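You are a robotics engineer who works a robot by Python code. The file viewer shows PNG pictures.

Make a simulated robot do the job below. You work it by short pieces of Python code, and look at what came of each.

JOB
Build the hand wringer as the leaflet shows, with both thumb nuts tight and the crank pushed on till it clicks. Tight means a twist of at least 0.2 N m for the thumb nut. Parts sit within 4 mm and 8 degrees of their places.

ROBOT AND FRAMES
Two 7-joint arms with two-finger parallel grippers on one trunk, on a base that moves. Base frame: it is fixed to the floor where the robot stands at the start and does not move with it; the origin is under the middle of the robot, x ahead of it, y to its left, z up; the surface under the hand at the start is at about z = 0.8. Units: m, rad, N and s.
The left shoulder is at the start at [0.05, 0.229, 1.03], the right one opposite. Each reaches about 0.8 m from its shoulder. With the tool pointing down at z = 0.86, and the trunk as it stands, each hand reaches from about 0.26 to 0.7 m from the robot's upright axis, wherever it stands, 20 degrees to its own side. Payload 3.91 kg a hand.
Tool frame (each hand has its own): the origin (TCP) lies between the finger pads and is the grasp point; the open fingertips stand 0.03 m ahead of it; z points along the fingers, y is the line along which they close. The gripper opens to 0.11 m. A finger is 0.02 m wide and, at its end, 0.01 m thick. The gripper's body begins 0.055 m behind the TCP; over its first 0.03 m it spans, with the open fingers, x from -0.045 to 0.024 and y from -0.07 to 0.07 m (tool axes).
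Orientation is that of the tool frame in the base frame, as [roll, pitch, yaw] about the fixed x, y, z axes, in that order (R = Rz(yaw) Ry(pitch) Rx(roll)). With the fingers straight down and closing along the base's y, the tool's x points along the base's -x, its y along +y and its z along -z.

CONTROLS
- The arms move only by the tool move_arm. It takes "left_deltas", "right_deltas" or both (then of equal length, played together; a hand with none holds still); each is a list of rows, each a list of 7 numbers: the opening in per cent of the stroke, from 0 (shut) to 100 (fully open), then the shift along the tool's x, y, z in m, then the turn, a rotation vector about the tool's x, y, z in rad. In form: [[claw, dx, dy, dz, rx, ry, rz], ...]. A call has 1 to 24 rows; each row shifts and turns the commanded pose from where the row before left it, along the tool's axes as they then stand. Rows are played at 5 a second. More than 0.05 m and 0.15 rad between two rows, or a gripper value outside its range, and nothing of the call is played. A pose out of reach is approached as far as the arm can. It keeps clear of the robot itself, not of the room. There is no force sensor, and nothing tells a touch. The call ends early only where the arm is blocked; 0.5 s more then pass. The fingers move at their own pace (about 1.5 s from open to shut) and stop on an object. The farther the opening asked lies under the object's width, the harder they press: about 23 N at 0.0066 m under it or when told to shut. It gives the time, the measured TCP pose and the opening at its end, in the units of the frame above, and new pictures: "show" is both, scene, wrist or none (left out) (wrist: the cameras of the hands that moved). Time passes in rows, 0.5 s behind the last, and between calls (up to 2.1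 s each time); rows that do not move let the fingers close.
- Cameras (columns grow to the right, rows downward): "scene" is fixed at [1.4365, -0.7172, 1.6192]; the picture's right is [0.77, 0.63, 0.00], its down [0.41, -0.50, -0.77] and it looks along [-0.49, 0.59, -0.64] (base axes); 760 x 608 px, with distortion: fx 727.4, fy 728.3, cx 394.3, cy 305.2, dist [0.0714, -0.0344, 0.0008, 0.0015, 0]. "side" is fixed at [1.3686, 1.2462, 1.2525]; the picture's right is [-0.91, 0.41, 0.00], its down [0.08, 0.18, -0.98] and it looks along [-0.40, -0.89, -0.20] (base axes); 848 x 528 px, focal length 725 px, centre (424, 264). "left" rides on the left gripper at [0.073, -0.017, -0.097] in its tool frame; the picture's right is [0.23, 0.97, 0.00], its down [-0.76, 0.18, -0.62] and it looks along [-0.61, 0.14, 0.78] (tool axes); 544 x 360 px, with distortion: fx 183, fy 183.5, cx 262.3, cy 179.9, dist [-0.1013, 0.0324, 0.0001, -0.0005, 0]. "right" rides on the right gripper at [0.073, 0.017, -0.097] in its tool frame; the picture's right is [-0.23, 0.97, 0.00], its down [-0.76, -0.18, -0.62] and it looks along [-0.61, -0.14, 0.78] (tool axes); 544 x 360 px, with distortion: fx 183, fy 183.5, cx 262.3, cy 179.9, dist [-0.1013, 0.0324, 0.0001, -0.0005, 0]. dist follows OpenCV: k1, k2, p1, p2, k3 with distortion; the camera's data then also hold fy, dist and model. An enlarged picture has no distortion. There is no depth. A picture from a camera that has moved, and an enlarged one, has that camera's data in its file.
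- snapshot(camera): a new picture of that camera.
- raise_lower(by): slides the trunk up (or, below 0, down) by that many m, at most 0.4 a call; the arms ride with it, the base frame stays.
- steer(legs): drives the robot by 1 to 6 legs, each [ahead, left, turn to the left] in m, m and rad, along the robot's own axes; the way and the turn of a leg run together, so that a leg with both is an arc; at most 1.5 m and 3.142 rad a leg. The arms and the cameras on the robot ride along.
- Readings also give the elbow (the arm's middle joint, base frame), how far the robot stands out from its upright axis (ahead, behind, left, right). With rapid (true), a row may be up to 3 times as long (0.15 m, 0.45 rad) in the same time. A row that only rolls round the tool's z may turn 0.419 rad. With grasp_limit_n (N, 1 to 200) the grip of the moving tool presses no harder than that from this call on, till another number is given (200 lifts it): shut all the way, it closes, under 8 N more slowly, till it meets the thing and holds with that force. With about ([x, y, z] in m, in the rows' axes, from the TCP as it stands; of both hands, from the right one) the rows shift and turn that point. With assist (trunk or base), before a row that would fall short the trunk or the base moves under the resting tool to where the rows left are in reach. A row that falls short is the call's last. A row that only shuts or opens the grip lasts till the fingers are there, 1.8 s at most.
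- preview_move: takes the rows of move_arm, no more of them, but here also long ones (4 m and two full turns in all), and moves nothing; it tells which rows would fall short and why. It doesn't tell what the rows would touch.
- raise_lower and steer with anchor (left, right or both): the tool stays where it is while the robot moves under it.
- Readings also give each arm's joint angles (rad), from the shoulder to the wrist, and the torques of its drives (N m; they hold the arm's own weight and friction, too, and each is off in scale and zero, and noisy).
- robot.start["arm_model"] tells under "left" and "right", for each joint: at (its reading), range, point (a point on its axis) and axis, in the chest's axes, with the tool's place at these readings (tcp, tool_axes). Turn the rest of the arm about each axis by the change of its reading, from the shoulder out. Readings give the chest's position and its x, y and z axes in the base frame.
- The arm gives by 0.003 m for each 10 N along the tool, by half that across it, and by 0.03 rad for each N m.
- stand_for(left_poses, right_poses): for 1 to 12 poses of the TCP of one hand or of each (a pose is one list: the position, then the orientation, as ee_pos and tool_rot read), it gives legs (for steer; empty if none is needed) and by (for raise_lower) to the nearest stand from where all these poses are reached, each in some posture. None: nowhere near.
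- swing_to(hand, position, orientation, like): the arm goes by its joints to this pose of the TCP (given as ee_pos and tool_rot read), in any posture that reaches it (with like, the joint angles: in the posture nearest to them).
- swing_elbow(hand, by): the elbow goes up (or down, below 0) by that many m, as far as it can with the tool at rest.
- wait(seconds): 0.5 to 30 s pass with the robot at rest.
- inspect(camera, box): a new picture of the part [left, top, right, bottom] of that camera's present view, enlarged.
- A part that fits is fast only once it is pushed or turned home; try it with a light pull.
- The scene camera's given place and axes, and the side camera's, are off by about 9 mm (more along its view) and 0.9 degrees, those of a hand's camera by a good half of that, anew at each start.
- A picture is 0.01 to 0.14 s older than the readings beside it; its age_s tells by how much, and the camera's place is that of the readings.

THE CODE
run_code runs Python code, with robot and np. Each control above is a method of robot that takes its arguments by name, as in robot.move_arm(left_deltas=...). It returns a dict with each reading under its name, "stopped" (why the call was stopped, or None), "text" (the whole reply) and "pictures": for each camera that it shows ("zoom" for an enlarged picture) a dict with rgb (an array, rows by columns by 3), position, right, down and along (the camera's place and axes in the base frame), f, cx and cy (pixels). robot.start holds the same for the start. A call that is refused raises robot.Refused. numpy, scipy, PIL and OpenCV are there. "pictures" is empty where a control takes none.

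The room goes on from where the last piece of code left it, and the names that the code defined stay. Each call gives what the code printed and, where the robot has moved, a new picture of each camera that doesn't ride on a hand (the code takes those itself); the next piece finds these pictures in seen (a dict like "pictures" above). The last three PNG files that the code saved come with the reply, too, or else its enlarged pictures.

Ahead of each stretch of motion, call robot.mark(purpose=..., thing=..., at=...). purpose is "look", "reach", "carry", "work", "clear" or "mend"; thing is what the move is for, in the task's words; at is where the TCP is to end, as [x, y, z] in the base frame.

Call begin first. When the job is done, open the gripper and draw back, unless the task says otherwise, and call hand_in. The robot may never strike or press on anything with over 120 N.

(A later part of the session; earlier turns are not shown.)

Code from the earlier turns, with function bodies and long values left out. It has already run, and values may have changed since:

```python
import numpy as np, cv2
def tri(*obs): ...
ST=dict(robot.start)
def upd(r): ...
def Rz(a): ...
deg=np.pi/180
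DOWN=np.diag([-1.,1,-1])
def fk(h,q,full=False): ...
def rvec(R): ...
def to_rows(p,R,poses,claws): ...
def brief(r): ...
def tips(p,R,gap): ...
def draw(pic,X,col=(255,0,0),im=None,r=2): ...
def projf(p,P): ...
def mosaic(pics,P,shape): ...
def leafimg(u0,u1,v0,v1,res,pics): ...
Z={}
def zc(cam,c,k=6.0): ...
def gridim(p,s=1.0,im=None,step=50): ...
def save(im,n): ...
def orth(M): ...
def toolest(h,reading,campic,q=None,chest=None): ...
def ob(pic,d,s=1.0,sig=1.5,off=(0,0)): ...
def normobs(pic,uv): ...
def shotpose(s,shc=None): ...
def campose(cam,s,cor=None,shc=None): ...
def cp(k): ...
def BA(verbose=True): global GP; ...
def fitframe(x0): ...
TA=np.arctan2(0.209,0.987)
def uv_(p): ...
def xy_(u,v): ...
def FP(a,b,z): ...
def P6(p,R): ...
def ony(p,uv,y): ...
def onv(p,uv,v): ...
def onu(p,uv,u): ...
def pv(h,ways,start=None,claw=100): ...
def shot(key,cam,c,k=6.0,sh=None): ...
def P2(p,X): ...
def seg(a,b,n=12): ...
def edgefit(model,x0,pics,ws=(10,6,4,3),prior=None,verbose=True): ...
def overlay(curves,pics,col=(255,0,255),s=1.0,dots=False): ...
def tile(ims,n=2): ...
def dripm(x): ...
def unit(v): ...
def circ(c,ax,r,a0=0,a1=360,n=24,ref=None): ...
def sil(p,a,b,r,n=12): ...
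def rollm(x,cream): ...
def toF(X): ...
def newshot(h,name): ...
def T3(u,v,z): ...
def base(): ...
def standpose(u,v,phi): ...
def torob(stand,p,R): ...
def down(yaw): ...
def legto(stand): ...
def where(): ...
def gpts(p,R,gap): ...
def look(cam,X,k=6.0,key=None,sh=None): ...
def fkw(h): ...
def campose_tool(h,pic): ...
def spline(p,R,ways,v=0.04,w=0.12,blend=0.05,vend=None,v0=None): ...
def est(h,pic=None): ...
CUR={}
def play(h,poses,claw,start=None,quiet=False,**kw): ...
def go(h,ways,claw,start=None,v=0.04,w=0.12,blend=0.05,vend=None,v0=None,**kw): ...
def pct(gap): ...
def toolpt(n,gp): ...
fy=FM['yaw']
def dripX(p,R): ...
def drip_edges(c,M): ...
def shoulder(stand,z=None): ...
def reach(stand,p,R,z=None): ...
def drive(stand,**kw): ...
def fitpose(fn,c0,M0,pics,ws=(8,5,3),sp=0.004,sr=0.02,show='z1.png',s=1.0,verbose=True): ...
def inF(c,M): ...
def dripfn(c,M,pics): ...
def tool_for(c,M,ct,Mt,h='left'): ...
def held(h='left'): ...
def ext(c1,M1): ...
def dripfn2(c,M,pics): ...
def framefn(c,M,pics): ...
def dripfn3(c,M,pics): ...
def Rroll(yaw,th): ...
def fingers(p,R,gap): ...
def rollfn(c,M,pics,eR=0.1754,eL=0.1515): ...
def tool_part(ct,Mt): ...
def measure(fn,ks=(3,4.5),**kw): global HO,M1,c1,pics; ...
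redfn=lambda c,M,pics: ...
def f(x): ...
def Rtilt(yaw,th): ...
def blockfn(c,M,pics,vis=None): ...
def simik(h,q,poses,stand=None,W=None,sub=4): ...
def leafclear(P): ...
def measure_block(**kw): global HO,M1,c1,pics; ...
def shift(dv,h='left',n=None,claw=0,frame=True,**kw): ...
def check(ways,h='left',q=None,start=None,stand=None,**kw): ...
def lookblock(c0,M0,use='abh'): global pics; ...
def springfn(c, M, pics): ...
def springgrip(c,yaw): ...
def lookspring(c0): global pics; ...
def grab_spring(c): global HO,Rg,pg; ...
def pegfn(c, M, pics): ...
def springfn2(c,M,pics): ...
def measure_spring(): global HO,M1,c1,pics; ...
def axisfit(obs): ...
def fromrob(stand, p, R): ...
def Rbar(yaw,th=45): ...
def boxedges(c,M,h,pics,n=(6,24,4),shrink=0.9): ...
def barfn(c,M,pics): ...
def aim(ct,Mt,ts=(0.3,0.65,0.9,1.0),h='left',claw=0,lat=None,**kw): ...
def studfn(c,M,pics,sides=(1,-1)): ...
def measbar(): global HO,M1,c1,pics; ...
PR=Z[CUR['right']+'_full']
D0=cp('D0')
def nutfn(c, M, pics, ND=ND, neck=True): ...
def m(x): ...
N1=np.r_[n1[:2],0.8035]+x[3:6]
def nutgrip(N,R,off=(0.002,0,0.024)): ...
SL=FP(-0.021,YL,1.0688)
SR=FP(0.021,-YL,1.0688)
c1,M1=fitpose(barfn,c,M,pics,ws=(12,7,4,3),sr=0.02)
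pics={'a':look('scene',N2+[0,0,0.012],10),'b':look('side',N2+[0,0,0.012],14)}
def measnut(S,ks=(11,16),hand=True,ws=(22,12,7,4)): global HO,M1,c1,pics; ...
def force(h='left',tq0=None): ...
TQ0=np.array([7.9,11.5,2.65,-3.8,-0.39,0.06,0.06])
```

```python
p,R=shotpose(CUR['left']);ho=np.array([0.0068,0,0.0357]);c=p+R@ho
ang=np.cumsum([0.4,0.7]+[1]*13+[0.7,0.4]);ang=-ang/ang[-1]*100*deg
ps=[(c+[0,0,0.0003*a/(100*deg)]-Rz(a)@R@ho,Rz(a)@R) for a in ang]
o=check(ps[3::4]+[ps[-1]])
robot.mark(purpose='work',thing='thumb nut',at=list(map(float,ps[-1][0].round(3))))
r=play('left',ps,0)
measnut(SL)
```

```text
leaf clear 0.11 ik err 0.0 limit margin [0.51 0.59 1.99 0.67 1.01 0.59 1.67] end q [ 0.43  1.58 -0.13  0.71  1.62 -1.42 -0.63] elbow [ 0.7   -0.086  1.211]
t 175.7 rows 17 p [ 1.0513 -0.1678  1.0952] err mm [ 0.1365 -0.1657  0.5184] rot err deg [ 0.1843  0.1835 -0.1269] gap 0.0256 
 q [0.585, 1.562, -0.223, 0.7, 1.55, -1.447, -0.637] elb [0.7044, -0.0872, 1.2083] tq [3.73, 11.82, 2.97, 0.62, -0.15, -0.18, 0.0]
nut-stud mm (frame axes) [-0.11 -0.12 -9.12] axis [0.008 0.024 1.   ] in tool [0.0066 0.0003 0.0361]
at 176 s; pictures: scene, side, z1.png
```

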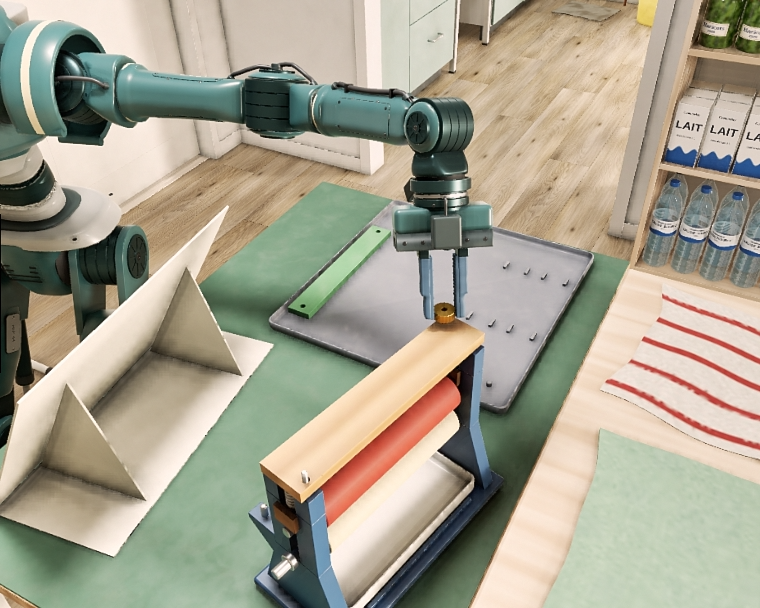

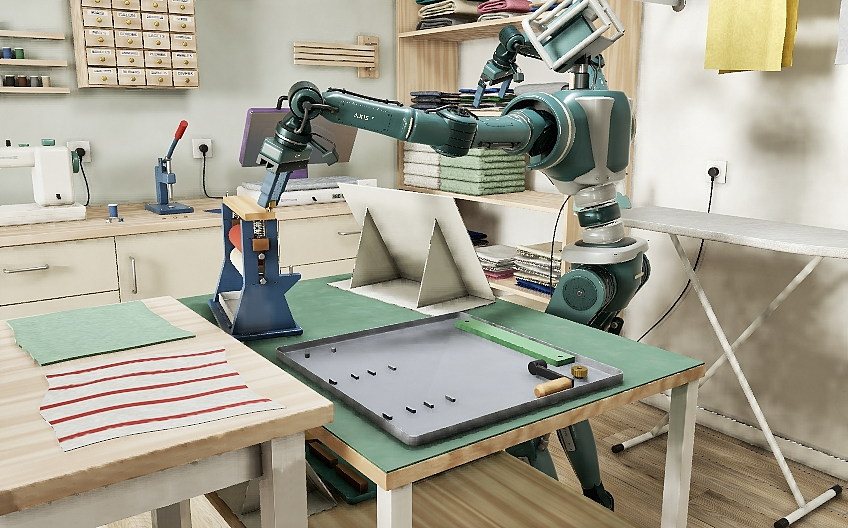

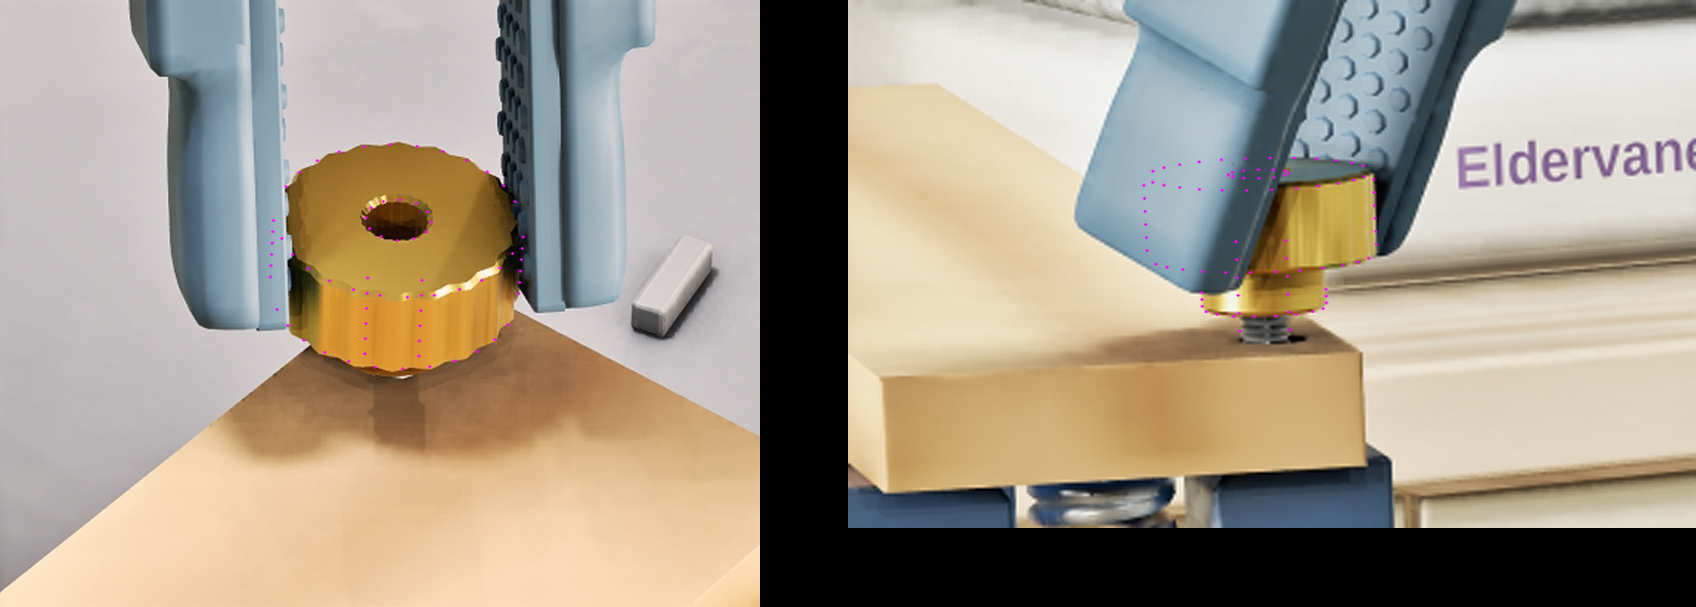

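```python
for a,b in [((590,520),(360,110)),((865,545),(248,110)),((604,303),(355,190))]:
    X,e=tri((PR,np.array(a)/2.5),(D0,b));print(X,uv_(X),e)
p,R=shotpose(CUR['left'])
Rv=down(TA+0*deg);pv1=nutgrip(N1,Rv,(0,0,0.0235));print(pv1,reach(base(),pv1,Rv))
ways=[(p+np.array([-0.012,0.016,0.045]),R),(pv1+[0.03,-0.05,0.16],Rv),(pv1+[0,0,0.028],Rv)]
o=check(ways,blend=[0.025,0.07])
S_R=standpose(0.2,-1.305,15)
for yw in (60,90,120,150,180,210,240):
    R_=down(TA+yw*deg);pt=SR+[0,0,0.0114+0.0235+0.05]
    pr,Rr=torob(S_R,pt,R_)
    Rm=Rz(0.5*np.angle(np.exp(1j*(np.arctan2(Rr[1,1],Rr[0,1])-np.arctan2(Rv[1,1],Rv[0,1])))))@Rv
    print(yw,pr,uv_(pr));o2=check([(pv1+[0.02,-0.03,0.2],Rv),(pr+[0,0.15,0],Rm),(pr,Rr)],q=o[-1][0],start=ways[-1],blend=0.1)
```

```text
[ 0.2647 -1.8883  1.2486] [-0.5585 -2.1196] [0.0006, 0.0006]
[ 0.7788 -1.7826  1.2452] [-0.0337 -2.1227] [0.002, 0.002]
[ 0.2776 -1.7836  0.8772] [-0.5241 -2.0198] [0.056, 0.056]
[0.6372 0.2786 0.8387] 0.577
leaf clear 0.109 ik err 0.0138 limit margin [1.51 0.   0.14 0.67 0.46 0.51 2.37] end q [ 1.46  2.48 -2.43  0.88  2.33 -0.98 -0.64] elbow [0.477 0.077 1.212]
60 [ 0.7504 -0.245   1.1537] [ 0.257  -0.6126]
leaf clear 0.16 ik err 0.1167 limit margin [1.37 0.   0.16 0.48 0.   0.68 1.9 ] end q [ 0.51  2.49 -0.71  2.03  2.29 -1.28  1.11] elbow [ 0.544 -0.039  1.417]
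90 [ 0.7504 -0.245   1.1537] [ 0.257  -0.6126]
leaf clear 0.159 ik err 0.1172 limit margin [1.36 0.   0.16 0.48 0.   0.69 1.4 ] end q [ 0.48  2.52 -0.72  2.03  2.32 -1.25  1.6 ] elbow [ 0.54  -0.047  1.425]
120 [ 0.7504 -0.245   1.1537] [ 0.257  -0.6126]
leaf clear 0.158 ik err 0.1178 limit margin [1.36 0.   0.16 0.48 0.   0.7  0.9 ] end q [ 0.45  2.54 -0.72  2.03  2.35 -1.23  2.1 ] elbow [ 0.536 -0.053  1.432]
150 [ 0.7504 -0.245   1.1537] [ 0.257  -0.6126]
leaf clear 0.157 ik err 0.1182 limit margin [1.36 0.   0.16 0.48 0.   0.67 0.4 ] end q [ 0.43  2.56 -0.73  2.03  2.37 -1.21  2.6 ] elbow [ 0.534 -0.058  1.436]
180 [ 0.7504 -0.245   1.1537] [ 0.257  -0.6126]
leaf clear 0.158 ik err 0.1181 limit margin [1.36 0.   0.16 0.48 0.   0.65 0.  ] end q [ 0.36  2.57 -0.75  2.03  2.45 -1.15  3.  ] elbow [ 0.541 -0.072  1.443]
210 [ 0.7504 -0.245   1.1537] [ 0.257  -0.6126]
leaf clear 0.159 ik err 0.1178 limit margin [1.27 0.   0.16 0.43 0.   0.62 0.  ] end q [ 0.12  2.57 -0.87  2.08  2.86 -0.96  3.  ] elbow [ 0.572 -0.121  1.453]
240 [ 0.7504 -0.245   1.1537] [ 0.257  -0.6126]
leaf clear 0.167 ik err 0.1119 limit margin [1.38 0.   0.16 0.48 0.   0.38 1.19] end q [ 0.88  2.19 -0.72  2.03  2.02 -1.62 -1.81] elbow [0.588 0.007 1.319]
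at 176 s; pictures: none, as the robot has not moved
```

```python
S_C=standpose(-0.33,-0.555,30)
p,R=shotpose(CUR['left'])
up=(p+np.array([-0.025,0.03,0.065]),R)
o0=check([up])
st=fromrob(S_C,*up);print(st[0],uv_(st[0]))
for yw in (0,):
    Rv=down(TA+yw*deg);pv1=nutgrip(N1,Rv,(0,0,0.0235));print(pv1,reach(S_C,pv1,Rv))
    ways=[(pv1+[0.0,0.0,0.12],Rv),(pv1+[0,0,0.028],Rv)]
    o=check(ways,q=o0[-1][0],start=st,stand=S_C,blend=0.07)
def xfer(s_from,s_to,p,R):
    (c,th),(c0,th0)=s_from,s_to;M=Rz(th0-th);return M@(np.array(p)-c)+c0,M@R
for yw in (90,120,150,180):
    R_=down(TA+yw*deg);pt=SR+[0,0,0.0114+0.0235+0.05]
    pr,Rr=xfer(S_R,S_C,pt,R_)
    Rm=Rz((yw-15)/2*deg)@Rv
    print(yw,pr,uv_(pr));o2=check([(pv1+[-0.02,-0.03,0.16],Rm),(pr,Rr)],q=o[-1][0],start=ways[-1],blend=0.1,stand=S_C)
    o3=check([(SR+[0,0,0.0114+0.0235-0.009],R_)],q=o2[-1][0],start=(pt,R_),stand=S_R)
    o4=check([(SR+[0,0,0.08],R_),(SL+[0,0,0.08],R_),(SL+[0,0,0.0114+0.0235-0.009],R_)],q=o3[-1][0],start=(SR+[0,0,0.026],R_),stand=S_R)
b=look('side',np.r_[base()[0][:2],0.6],2.0);save(Z['tmp_side']['rgb'],'z1.png')
```

```text
leaf clear 0.114 ik err 0.0001 limit margin [1.7  0.8  2.17 0.68 1.08 0.52 2.37] end q [ 0.61  1.76 -0.4   0.77  1.79 -1.49 -0.63] elbow [ 0.68  -0.061  1.254]
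[0.6734 0.3587 1.1602] [ 0.3068 -0.0059]
[0.6372 0.2786 0.8387] 0.552
leaf clear 0.352 ik err 0.0 limit margin [1.72 0.72 1.39 0.77 0.95 0.54 2.4 ] end q [ 0.57  1.6  -1.18  1.08  1.91 -1.06 -0.09] elbow [0.389 0.184 1.198]
90 [0.5375 0.0957 1.1537] [ 0.1194 -0.2351]
leaf clear 0.353 ik err 0.0 limit margin [1.72 0.18 1.39 0.48 0.67 0.62 1.29] end q [ 0.62  2.39 -0.7   2.03  2.19 -1.39  1.71] elbow [0.243 0.138 1.387]
leaf clear 0.169 ik err 0.0 limit margin [1.76 0.19 1.74 0.41 0.69 0.65 1.24] end q [ 0.61  2.33 -0.83  2.11  2.08 -1.23  1.76] elbow [ 0.808 -0.468  1.376]
leaf clear 0.155 ik err 0.0001 limit margin [1.62 0.19 1.66 0.42 0.7  0.41 1.25] end q [ 0.52  1.95 -0.9   0.93  2.04 -1.51  0.92] elbow [ 0.876 -0.413  1.295]
120 [0.5375 0.0957 1.1537] [ 0.1194 -0.2351]
leaf clear 0.353 ik err 0.0 limit margin [1.72 0.14 1.39 0.48 0.63 0.66 0.8 ] end q [ 0.57  2.43 -0.7   2.03  2.23 -1.34  2.2 ] elbow [0.244 0.128 1.4  ]
leaf clear 0.172 ik err 0.0 limit margin [1.7  0.15 1.74 0.41 0.65 0.69 0.75] end q [ 0.55  2.37 -0.82  2.11  2.12 -1.18  2.25] elbow [ 0.813 -0.476  1.389]
leaf clear 0.156 ik err 0.0001 limit margin [1.58 0.15 1.66 0.42 0.66 0.43 0.76] end q [ 0.48  1.97 -0.91  0.93  2.09 -1.49  1.43] elbow [ 0.878 -0.415  1.3  ]
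150 [0.5375 0.0957 1.1537] [ 0.1194 -0.2351]
leaf clear 0.353 ik err 0.0 limit margin [1.68 0.09 1.39 0.48 0.59 0.71 0.31] end q [ 0.53  2.47 -0.71  2.03  2.28 -1.3   2.69] elbow [0.246 0.117 1.413]
leaf clear 0.174 ik err 0.0 limit margin [1.64 0.1  1.75 0.41 0.6  0.74 0.26] end q [ 0.49  2.41 -0.82  2.11  2.17 -1.13  2.74] elbow [ 0.82  -0.485  1.402]
leaf clear 0.159 ik err 0.0001 limit margin [1.53 0.11 1.65 0.42 0.61 0.46 0.27] end q [ 0.43  1.98 -0.91  0.93  2.14 -1.46  1.94] elbow [ 0.881 -0.416  1.306]
180 [0.5375 0.0957 1.1537] [ 0.1194 -0.2351]
leaf clear 0.35 ik err 0.018 limit margin [1.52 0.   1.39 0.48 0.41 0.76 0.  ] end q [ 0.36  2.57 -0.75  2.03  2.45 -1.15  3.  ] elbow [0.266 0.087 1.443]
leaf clear 0.178 ik err 0.0176 limit margin [1.38 0.   1.73 0.41 0.41 0.9  0.  ] end q [ 0.23  2.57 -0.84  2.11  2.45 -0.91  3.  ] elbow [ 0.866 -0.525  1.45 ]
leaf clear 0.165 ik err 0.0163 limit margin [1.39 0.   1.63 0.42 0.41 0.53 0.  ] end q [ 0.27  2.03 -0.94  0.93  2.31 -1.4   2.41] elbow [ 0.894 -0.423  1.324]
at 176 s; pictures: z1.png
```

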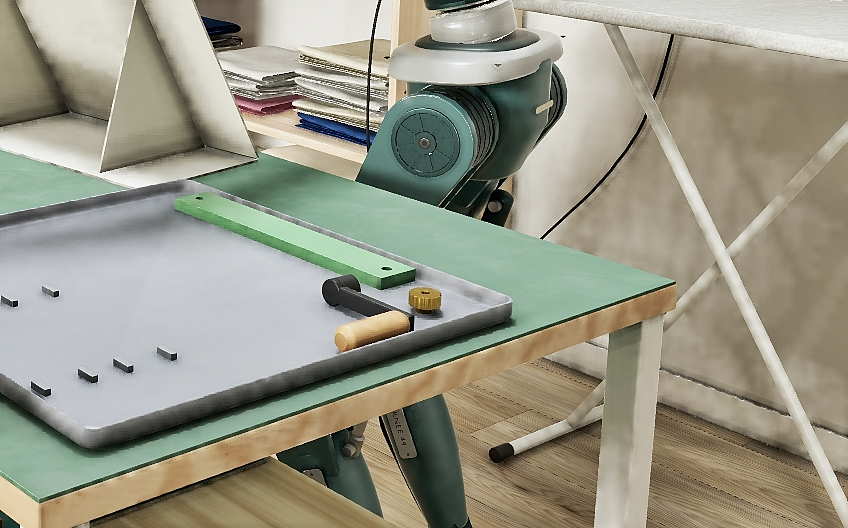

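```python
p,R=shotpose(CUR['left'])
robot.mark(purpose='clear',thing='thumb nut',at=list(map(float,up[0].round(3))))
ps=[(p+[0,0,0.002],R)]*2+spline(p+[0,0,0.002],R,[(p+np.array([-0.005,0.006,0.025]),R),up],v=0.028,blend=0.02)
r=play('left',ps,pct(0.046))
def nutat(S,z,ks=(11,16),ws=(18,10,6,4)):
    global pics,c1,M1
    c=S+[0,0,z];pics={'a':look('scene',c+[0,0,0.004],ks[0]),'b':look('side',c+[0,0,0.004],ks[1])}
    c1,M1=fitpose(nutfn,c,np.eye(3),pics,ws=ws,sp=0.002,sr=0.01,show='z1.png',verbose=False)
    print('nut-stud mm (frame axes)',(Rz(-fy)@(c1-S)*1e3).round(2),'axis',M1[:,2].round(3));return c1
nutat(SL,-0.009)
robot.mark(purpose='reach',thing='thumb nut',at=list(map(float,pv1.round(3))))
r=drive(S_C)
ways=[(pv1+[0.0,0.0,0.12],Rv),(pv1+[0,0,0.028],Rv)]
o=check(ways,blend=0.07)
```

```text
t 177.6 rows 6 p [ 1.0261 -0.1356  1.1595] err mm [-0.1592  2.1809 -0.6455] rot err deg [-0.0635 -0.0318 -0.0504] gap 0.0463 
 q [0.702, 1.738, -0.414, 0.77, 1.712, -1.518, -0.627] elb [0.6801, -0.0636, 1.2448] tq [2.25, 12.18, 4.34, 0.43, 0.2, 0.2, -0.02]
nut-stud mm (frame axes) [-0.07 -0.22 -9.1 ] axis [0.003 0.027 1.   ]
steer: None dt 2.3
stand u,v [-0.3287 -0.5548] phi 31.94 z 1.2001
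leaf clear 0.345 ik err 0.0001 limit margin [1.82 0.71 1.22 0.77 0.88 0.51 2.41] end q [ 0.67  1.65 -1.35  1.1   1.98 -1.02 -0.11] elbow [0.396 0.18  1.208]
at 180 s; pictures: scene, side, z1.png
```

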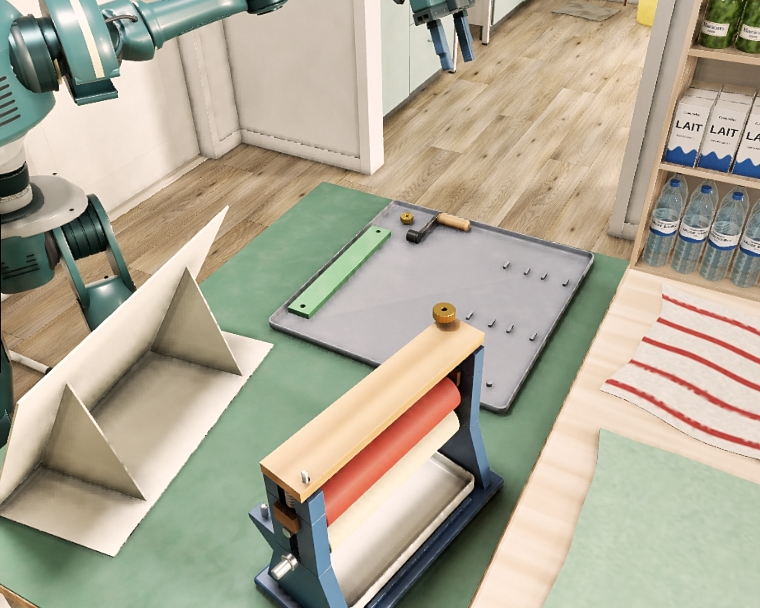

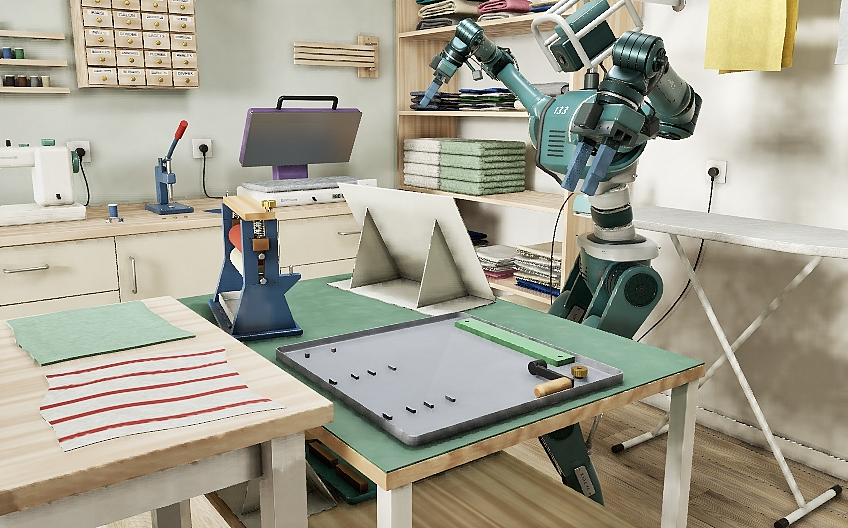

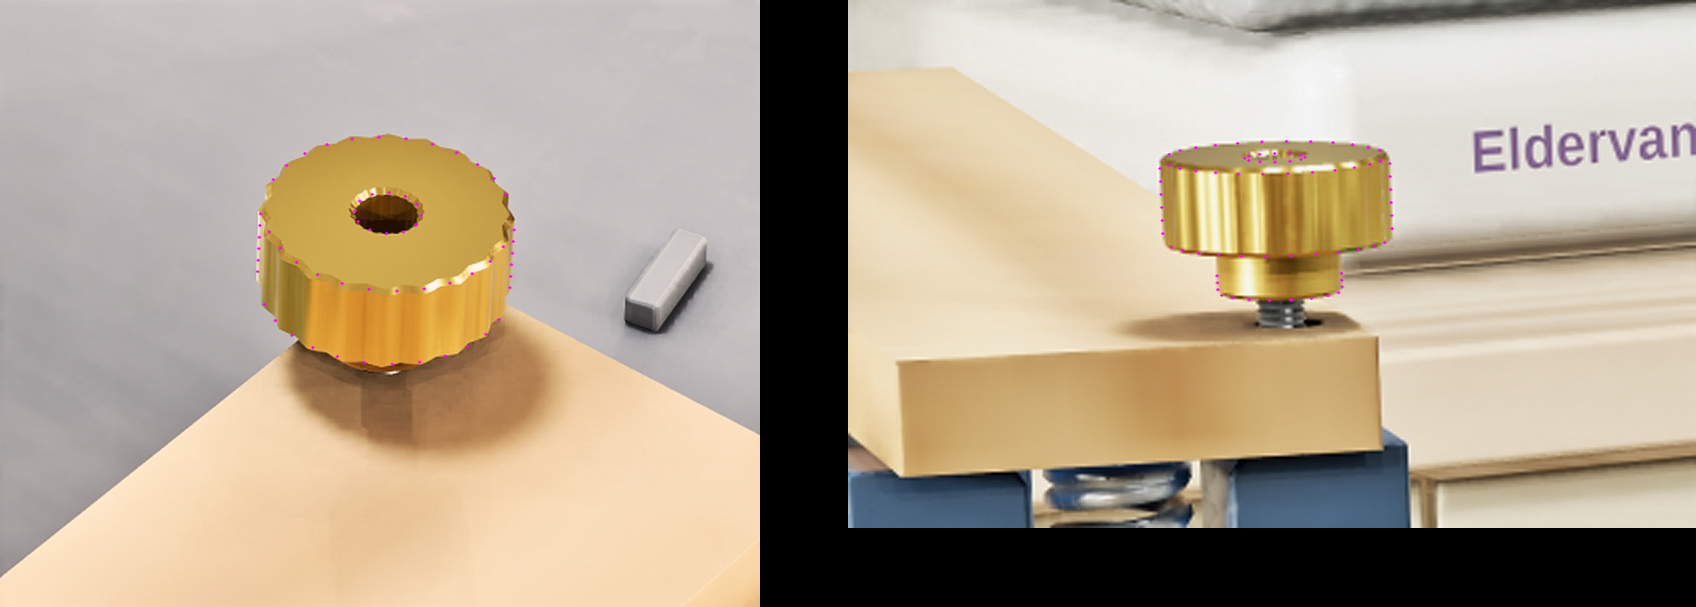

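```python
r=go('left',ways,pct(0.044),v=0.04,w=0.12,blend=0.07,vend=[0.7,0.4])
p,R=shotpose(CUR['left'])
pics={'a':look('scene',N1+[0,0,0.02],7),'b':look('side',N1+[0,0,0.02],8)}
save(tile(overlay(fingers(p,R,0.044)+nutfn(N1,np.eye(3),pics),pics).values()),'z1.png')
```

```text
t 182.4 rows 10 p [0.6363 0.2772 0.865 ] err mm [-0.9173 -1.4053 -1.6787] rot err deg [-0.2325 -0.1773  0.1167] gap 0.0445 
 q [0.679, 1.653, -1.36, 1.103, 1.988, -1.011, -0.106] elb [0.3945, 0.1822, 1.2055] tq [3.44, 12.33, 4.07, -2.13, -0.05, 0.01, 0.1]
at 182 s; pictures: scene, side, z1.png
```

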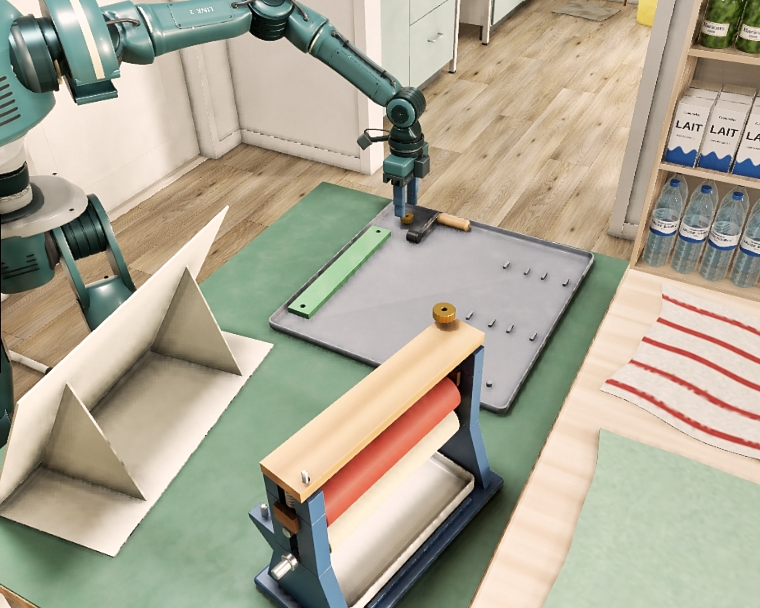

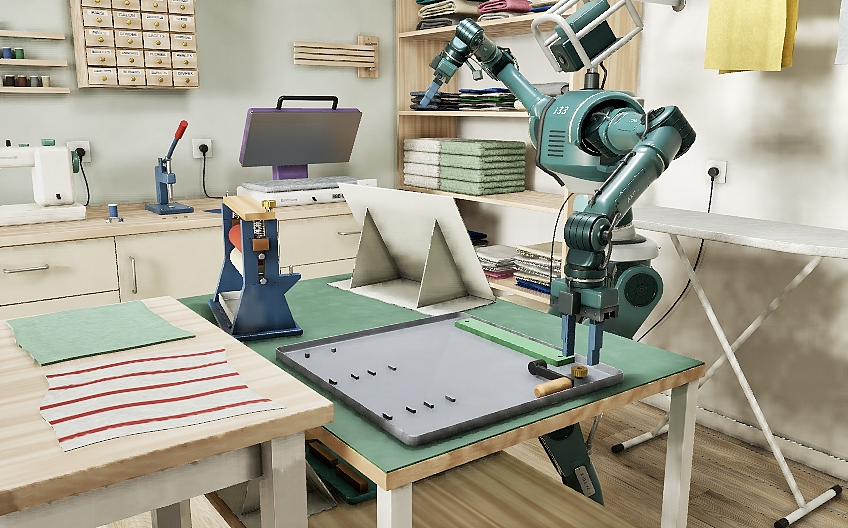

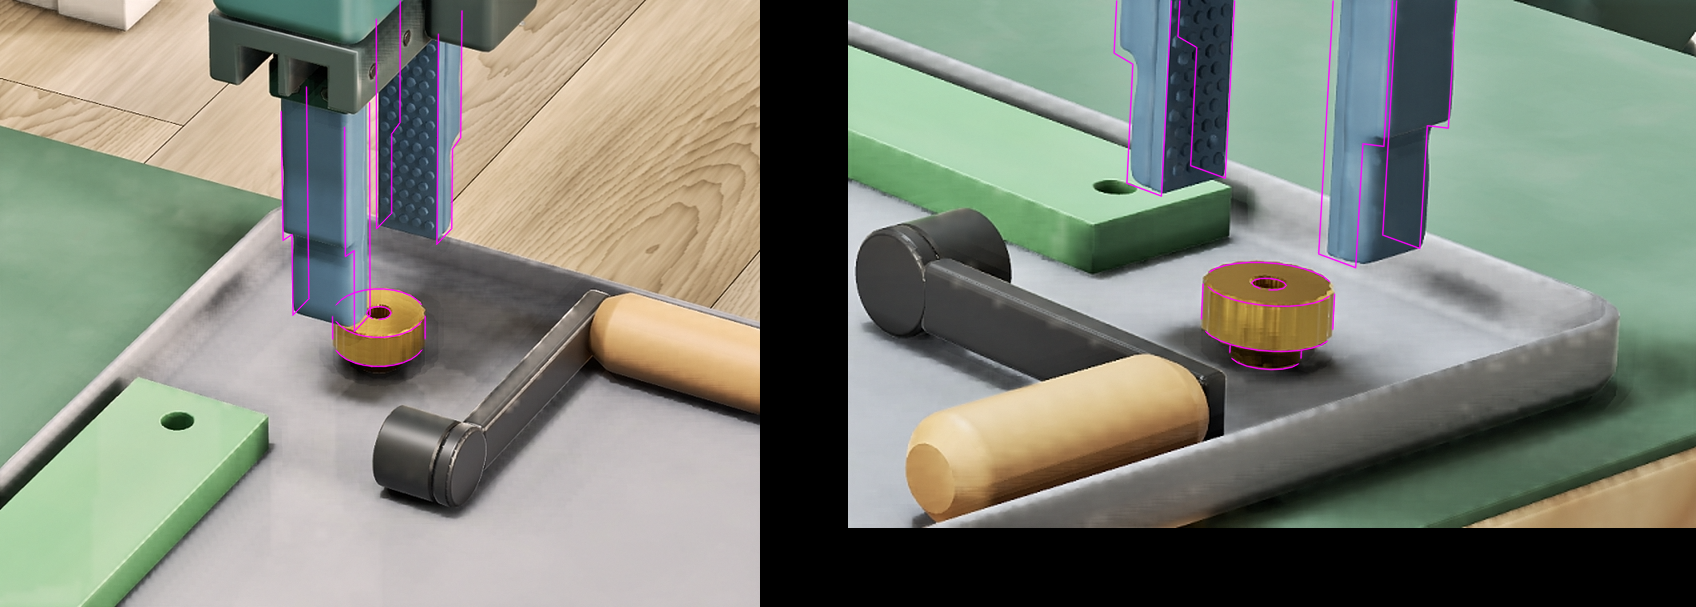

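```python
p,R=shotpose(CUR['left'])
tg=pv1+[0,0,0.0003]
r=play('left',[(p+(tg-p)*np.array([l,l,t]),Rv) for t,l in ((0.35,0.6),(0.7,1),(0.9,1),(1.0,1))],[pct(g) for g in(0.042,0.04,0.038,0.036)])
p,R=shotpose(CUR['left']);d=R.T@(N1+[0,0,0.0114]-p);print('nut in tool',d)
pics={'a':look('scene',N1+[0,0,0.012],12),'b':look('side',N1+[0,0,0.012],12)}
save(tile(overlay(fingers(p,R,ST['left_finger_gap'])+nutfn(N1,np.eye(3),pics),pics).values()),'z1.png')
```

```text
t 183.9 rows 4 p [0.6379 0.2815 0.8396] err mm [0.6378 2.9108 0.6553] rot err deg [0.1773 0.2768 0.0612] gap 0.0364 
 q [0.654, 1.587, -1.382, 1.025, 2.011, -0.977, -0.138] elb [0.4052, 0.1779, 1.191] tq [4.11, 11.56, 3.78, -1.97, -0.07, -0.12, 0.12]
nut in tool [ 0.0011 -0.0028  0.0244]
at 184 s; pictures: scene, side, z1.png
```

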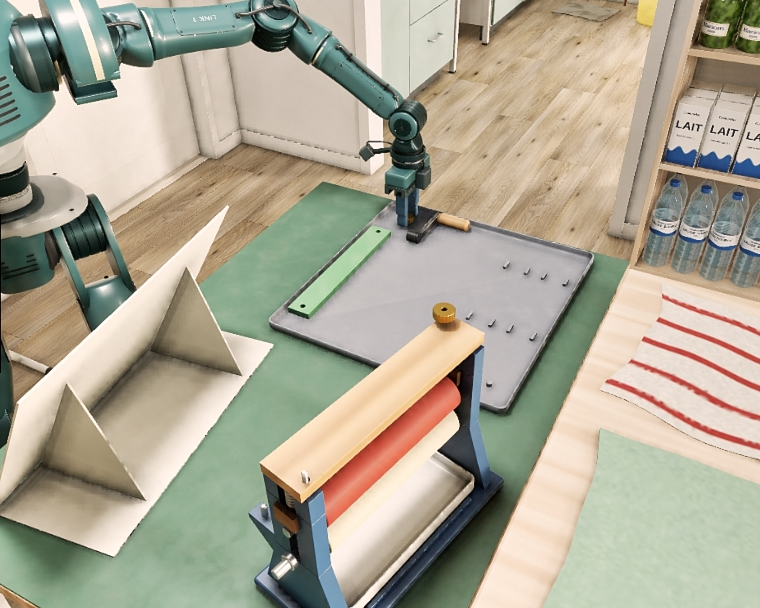

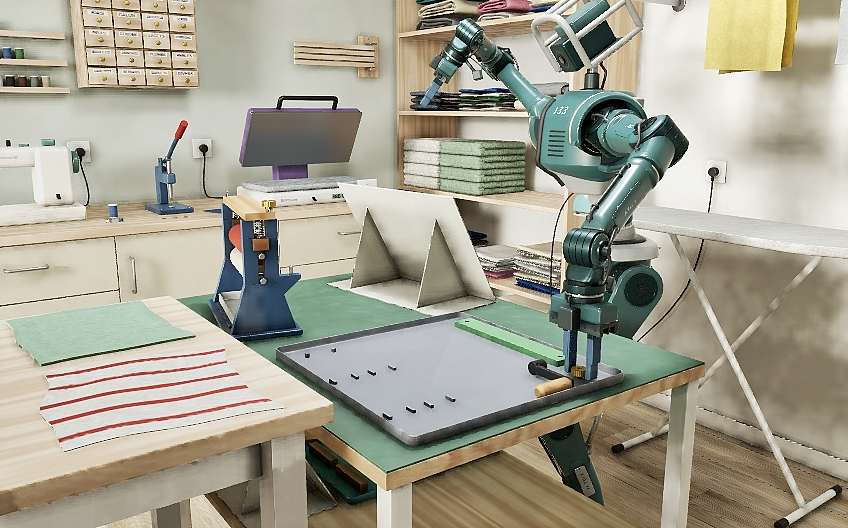

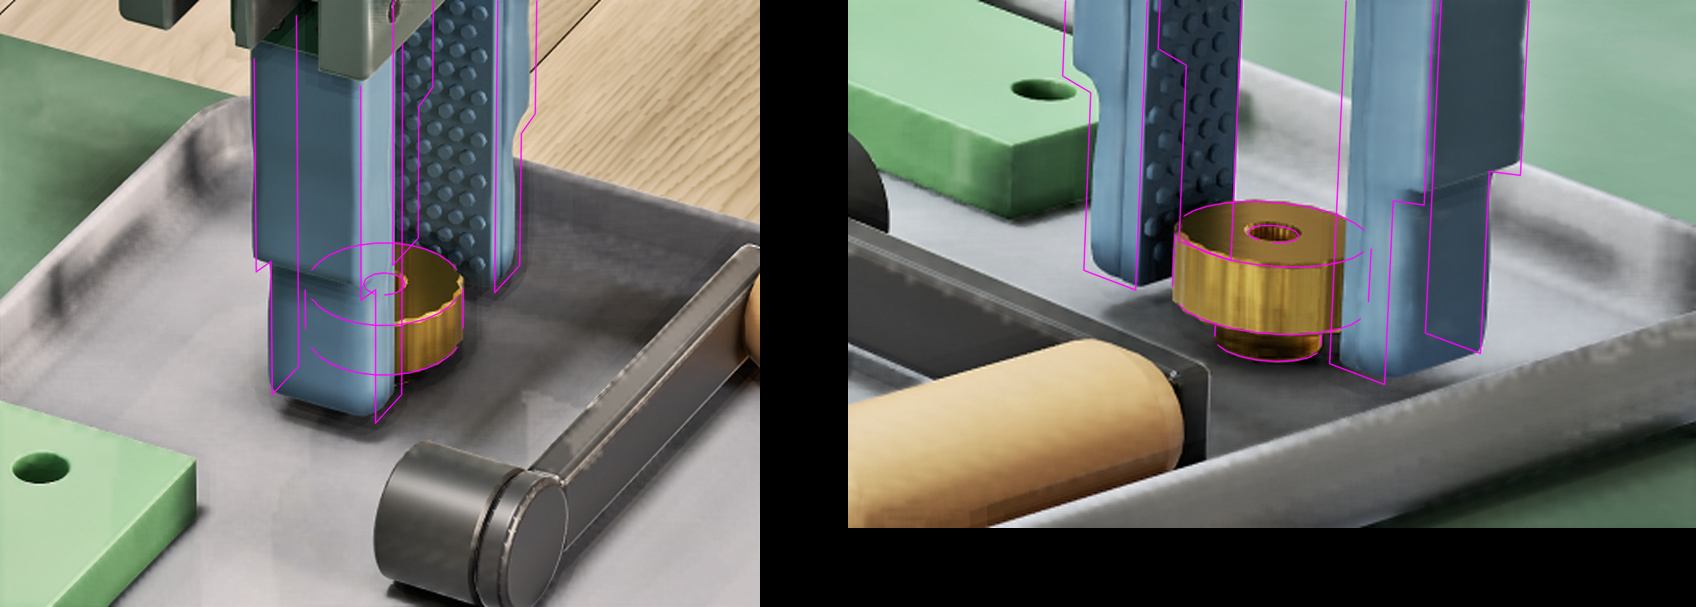

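```python
p,R=shotpose(CUR['left'])
tg=p+R@[0.0003,-0.002,0.001]
r=play('left',[(tg,R),(tg,R)],[pct(0.0364),0])
p,R=shotpose(CUR['left']);dd=R.T@(N1-p);print(dd);dd[1]=0;HO=(dd,R.T.copy())
measnut(N1,ks=(12,12))
yw=150;R_=down(TA+yw*deg);pt=SR+[0,0,0.0114+0.0235+0.05]
pr,Rr=torob(S_R,pt,R_);Rm=Rz((yw-17)/2*deg)@Rv
ways=[(p+[-0.005,-0.005,0.07],Rz(10*deg)@R),(p+[-0.04,-0.07,0.2],Rm),(pr,Rr)]
o=check(ways,blend=0.08)
```

```text
t 184.6 rows 2 p [0.6377 0.2777 0.8389] err mm [-0.2986 -1.8117  0.3185] rot err deg [-0.0125  0.0072 -0.0209] gap 0.0256 
 q [0.653, 1.588, -1.381, 1.038, 2.004, -0.972, -0.126] elb [0.4069, 0.1751, 1.1935] tq [3.39, 12.29, 3.43, -2.12, 0.07, -0.15, 0.01]
[0.0001 0.0009 0.0352]
nut-stud mm (frame axes) [-0.07 -0.39  0.21] axis [0.006 0.003 1.   ] in tool [0.0003 0.0005 0.035 ]
leaf clear 0.343 ik err 0.0 limit margin [1.67 0.08 1.19 0.49 0.58 0.72 0.32] end q [ 0.52  2.48 -0.71  2.03  2.29 -1.29  2.68] elbow [0.261 0.112 1.414]
at 185 s; pictures: scene, side, z1.png
```

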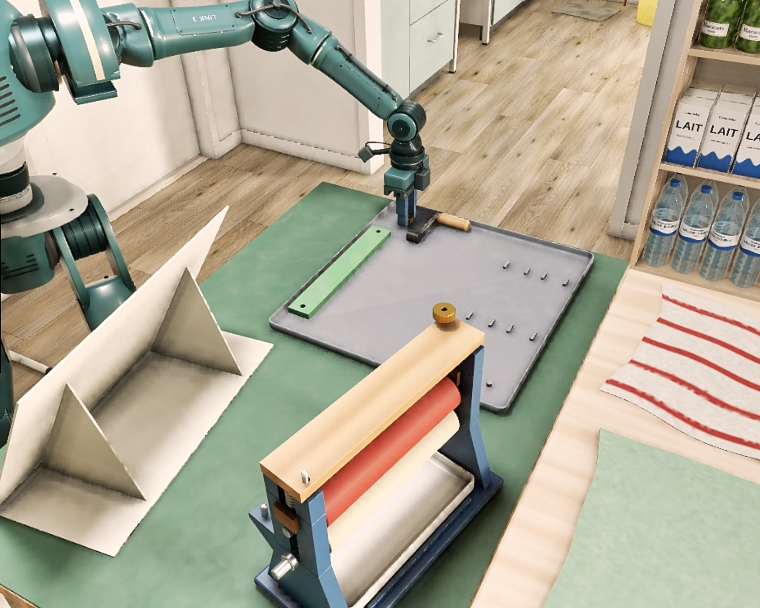

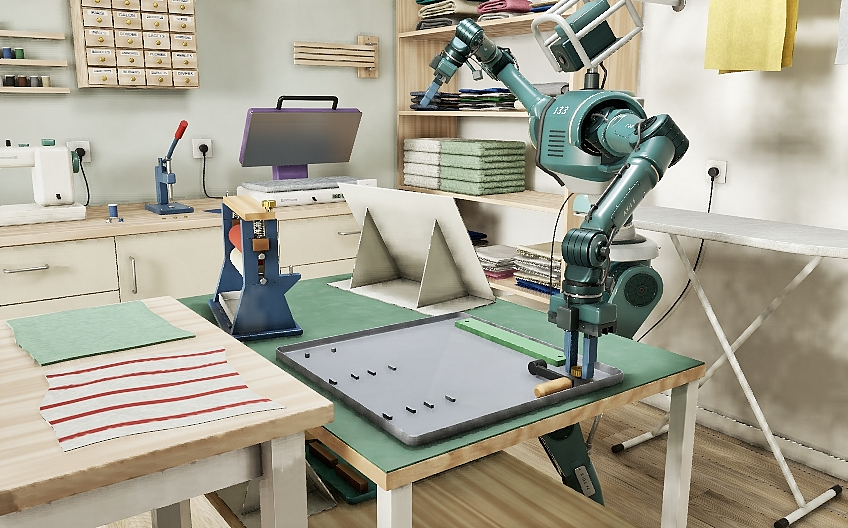

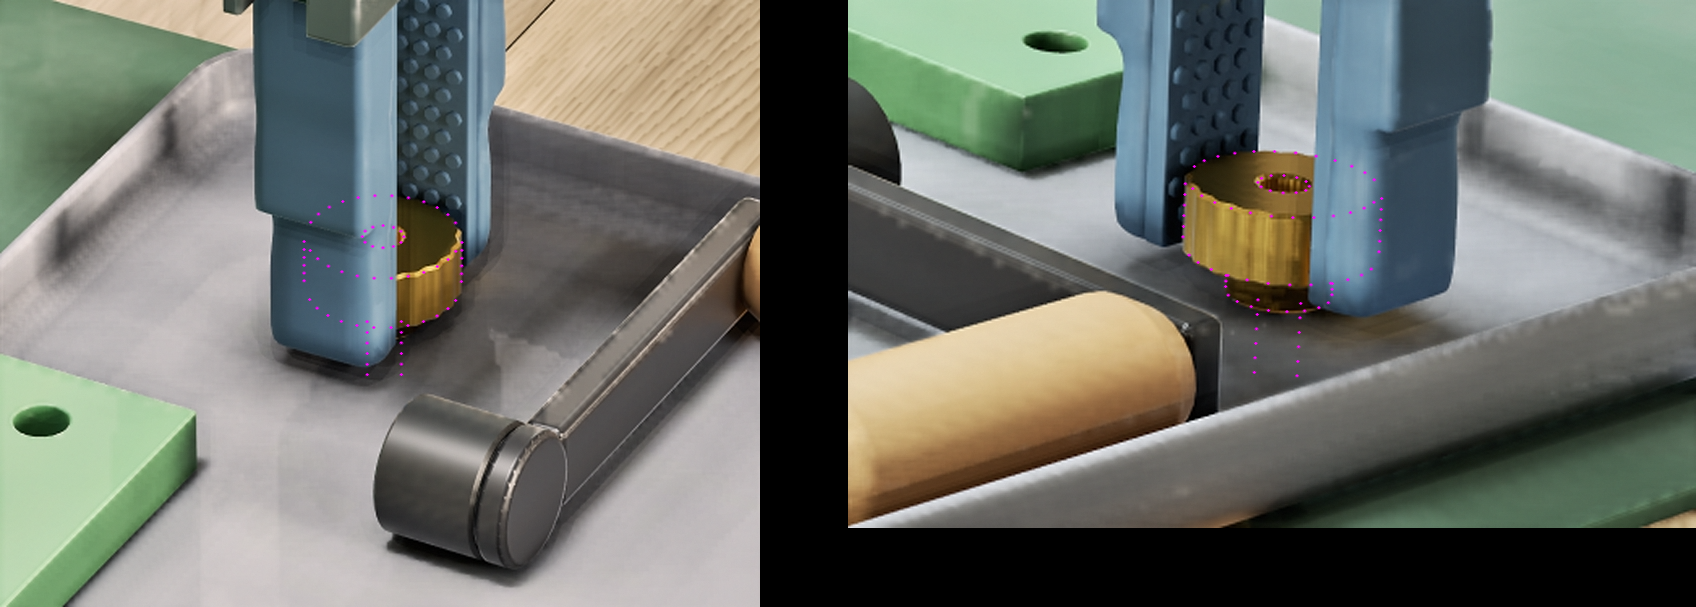

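```python
S_R=standpose(0.18,-1.305,20)
p,R=shotpose(CUR['left'])
yw=148;R_=down(TA+yw*deg);pt=SR+[0,0,0.035+0.055]
pr,Rr=torob(S_R,pt,R_);Rm=Rz((yw-12)/2*deg)@Rv
ways=[(p+[-0.003,-0.003,0.07],Rz(10*deg)@R),(p+[-0.04,-0.07,0.2],Rm),(pr,Rr)]
o=check(ways,blend=0.08);print(uv_(pr),pr)
robot.mark(purpose='carry',thing='thumb nut',at=list(map(float,(SR+[0,0,0.026]).round(3))))
r=go('left',ways,0,v=0.04,w=0.14,blend=0.08,v0=[0.4,0.7])
print(r['text'])
```

```text
leaf clear 0.343 ik err 0.0 limit margin [1.71 0.03 1.2  0.53 0.56 0.71 0.4 ] end q [ 0.56  2.53 -0.81  1.99  2.3  -1.3   2.6 ] elbow [0.243 0.107 1.416]
[ 0.1222 -0.2151] [0.5361 0.1158 1.1588]
t 188.9 rows 19 p [0.5341 0.1172 1.1581] err mm [-2.0573  1.3784 -0.6555] rot err deg [-0.0381 -0.0358  0.0562] gap 0.0256 
 q [0.712, 2.423, -0.794, 1.991, 2.175, -1.431, 2.707] elb [0.2373, 0.1361, 1.3792] tq [0.23, 7.27, 4.9, -3.65, 0.12, -0.15, 0.04]
clock: 188.9
left_ee_pos: [0.5342, 0.1175, 1.1579]
left_tool_rot: [3.141, 0.0, -0.557]
left_finger_gap: 0.0256
left_joint angles: [0.712, 2.423, -0.794, 1.991, 2.175, -1.431, 2.707]
left_joint torques: [0.23, 7.27, 4.9, -3.65, 0.12, -0.15, 0.04]
left_elbow: [0.2373, 0.1361, 1.3792]
right_ee_pos: [0.4835, -0.659, 1.2982]
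right_tool_rot: [-2.845, 0.578, 2.761]
right_finger_gap: 0.1101
right_joint angles: [2.496, 0.759, -1.789, 1.946, -1.45, 1.792, -1.972]
right_joint torques: [9.24, -2.91, 4.51, -2.24, -0.92, -0.06, 0.12]
right_elbow: [0.2044, -0.7787, 1.3888]
left joints allow a turn about the tool's z of: [5.934, -0.349]
trunk travel left (down, up): [-0.421, 0.082]
robot x, y, heading: [0.1607, -0.3111, -0.348]
stands out: [0.455, 0.295, 0.586, 0.492]
chest position: [0.1651, -0.3097, 1.1996]
chest axes: [[0.9399, -0.3414, 0.0], [0.3414, 0.9399, 0.0001], [0.0, 0.0, 1.0]]
at 189 s; pictures: scene, side
```

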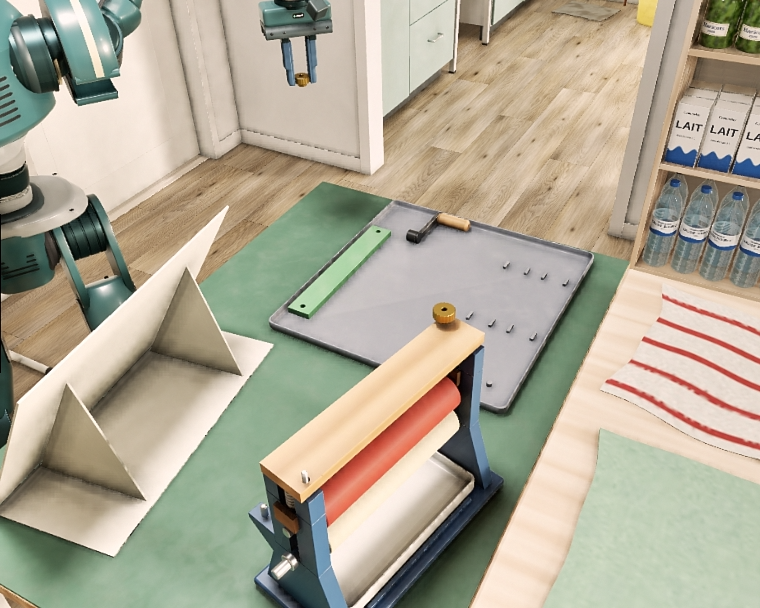

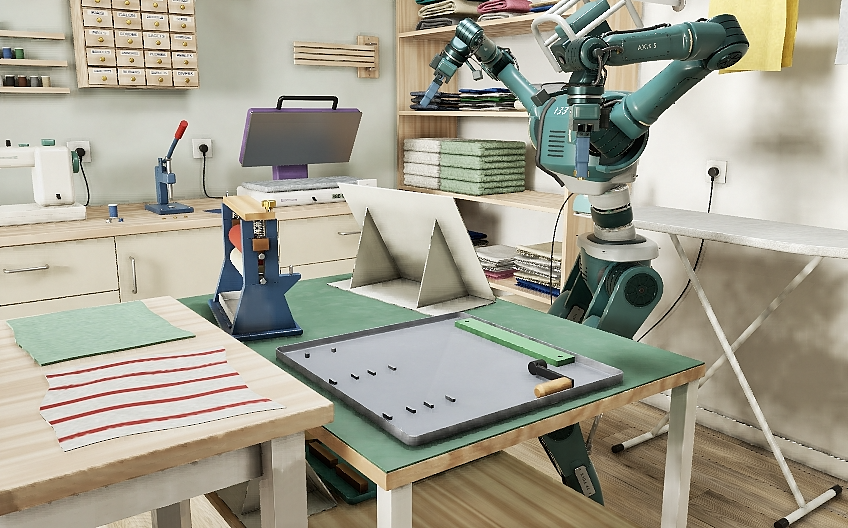

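```python
def legs_(stands):
    c,th=base();out=[]
    for s in stands:
        d=Rz(-th)[:2,:2]@(s[0][:2]-c[:2]);a=(s[1]-th+np.pi)%(2*np.pi)-np.pi
        if abs(a)>1e-4:
            V=np.array([[np.sin(a)/a,-(1-np.cos(a))/a],[(1-np.cos(a))/a,np.sin(a)/a]]);d=np.linalg.solve(V,d)
        out.append([float(d[0]),float(d[1]),float(a)]);c,th=s
    return out
def drives(stands,**kw):
    t0=ST['clock'];r=upd(robot.steer(legs=legs_(stands),**kw));print('steer:',r['stopped'],'dt',round(r['clock']-t0,1));where();est('left');return r
L=[standpose(-0.34,-1.15,30),standpose(-0.15,-1.345,22),standpose(0.18,-1.315,20)]
print(legs_(L))
r=drives(L)
print(held(),reach(base(),SL+[0,0,0.026],DOWN),reach(base(),SR+[0,0,0.026],DOWN))
```

```text
[[0.2968109315705263, -0.516305142232046, 0.03348374588900738], [0.25646151871484385, -0.09204907559061434, 0.13962634015954611], [0.2973455981359405, 0.14627626241469482, 0.03490658503988664]]
steer: None dt 8.7
stand u,v [ 0.193  -1.3057] phi 20.45 z 1.2005
(array([ 1.1072, -0.4465,  1.1236]), array([[-0.8428, -0.5383, -0.0044],
       [ 0.5383, -0.8428, -0.0043],
       [-0.0014, -0.006 ,  1.    ]])) 0.568 0.336
at 198 s; pictures: scene, side
```

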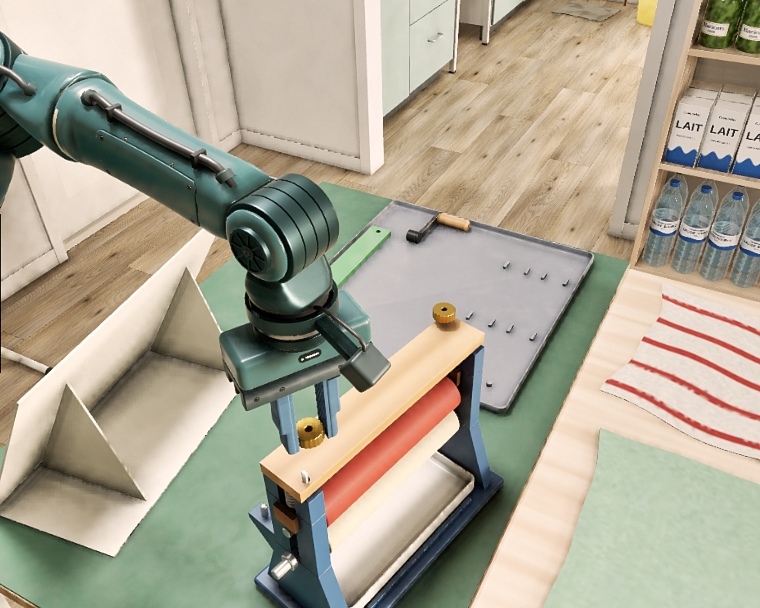

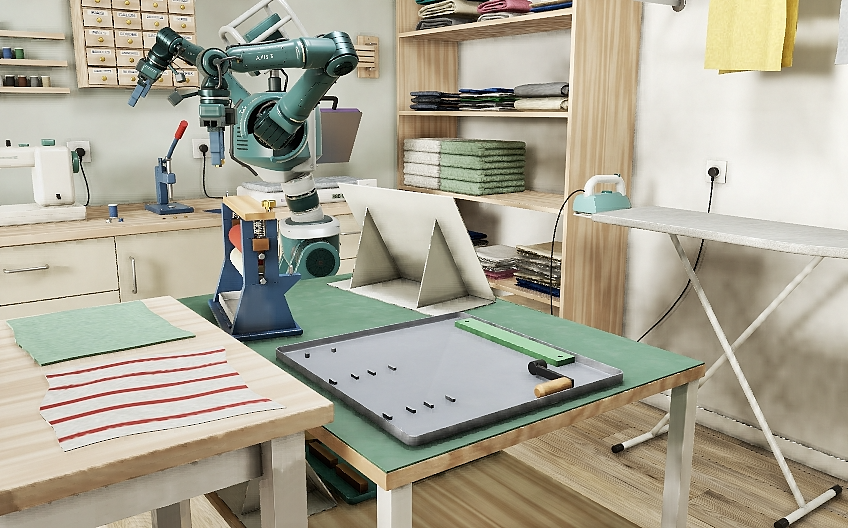

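```python
def vert(R): return down(np.arctan2(-R[0,1],R[1,1]))
p,R=shotpose(CUR['left']);Rt=vert(R);print(rvec(Rt@R.T)/deg)
pt=SR+[0,0,0.006]-Rt@np.array([0,0,0.0351]);d=pt-p
r=play('left',[(p+d*np.array([l,l,t]),Rt) for t,l in ((0.2,0.35),(0.5,0.8),(0.75,1),(0.92,1),(1,1))],0)
HO=(np.array([0,0,0.0351]),HO[1])
measnut(SR,ks=(9,18))
```

```text
[ 0.0056 -0.0015 -0.    ]
t 199.0 rows 5 p [ 1.0963 -0.4459  1.11  ] err mm [ 2.7444 -0.5222  0.1047] rot err deg [ 0.015  -0.0026 -0.0533] gap 0.0255 
 q [0.749, 2.417, -0.946, 2.087, 2.091, -1.299, 2.721] elb [0.8045, -0.4815, 1.3727] tq [-0.62, 7.21, 4.28, -2.99, -0.05, 0.03, 0.09]
nut-stud mm (frame axes) [ 2.57 -0.64  5.97] axis [-0.006 -0.007  1.   ] in tool [-0.0001  0.0002  0.0352]
at 199 s; pictures: scene, side, z1.png
```

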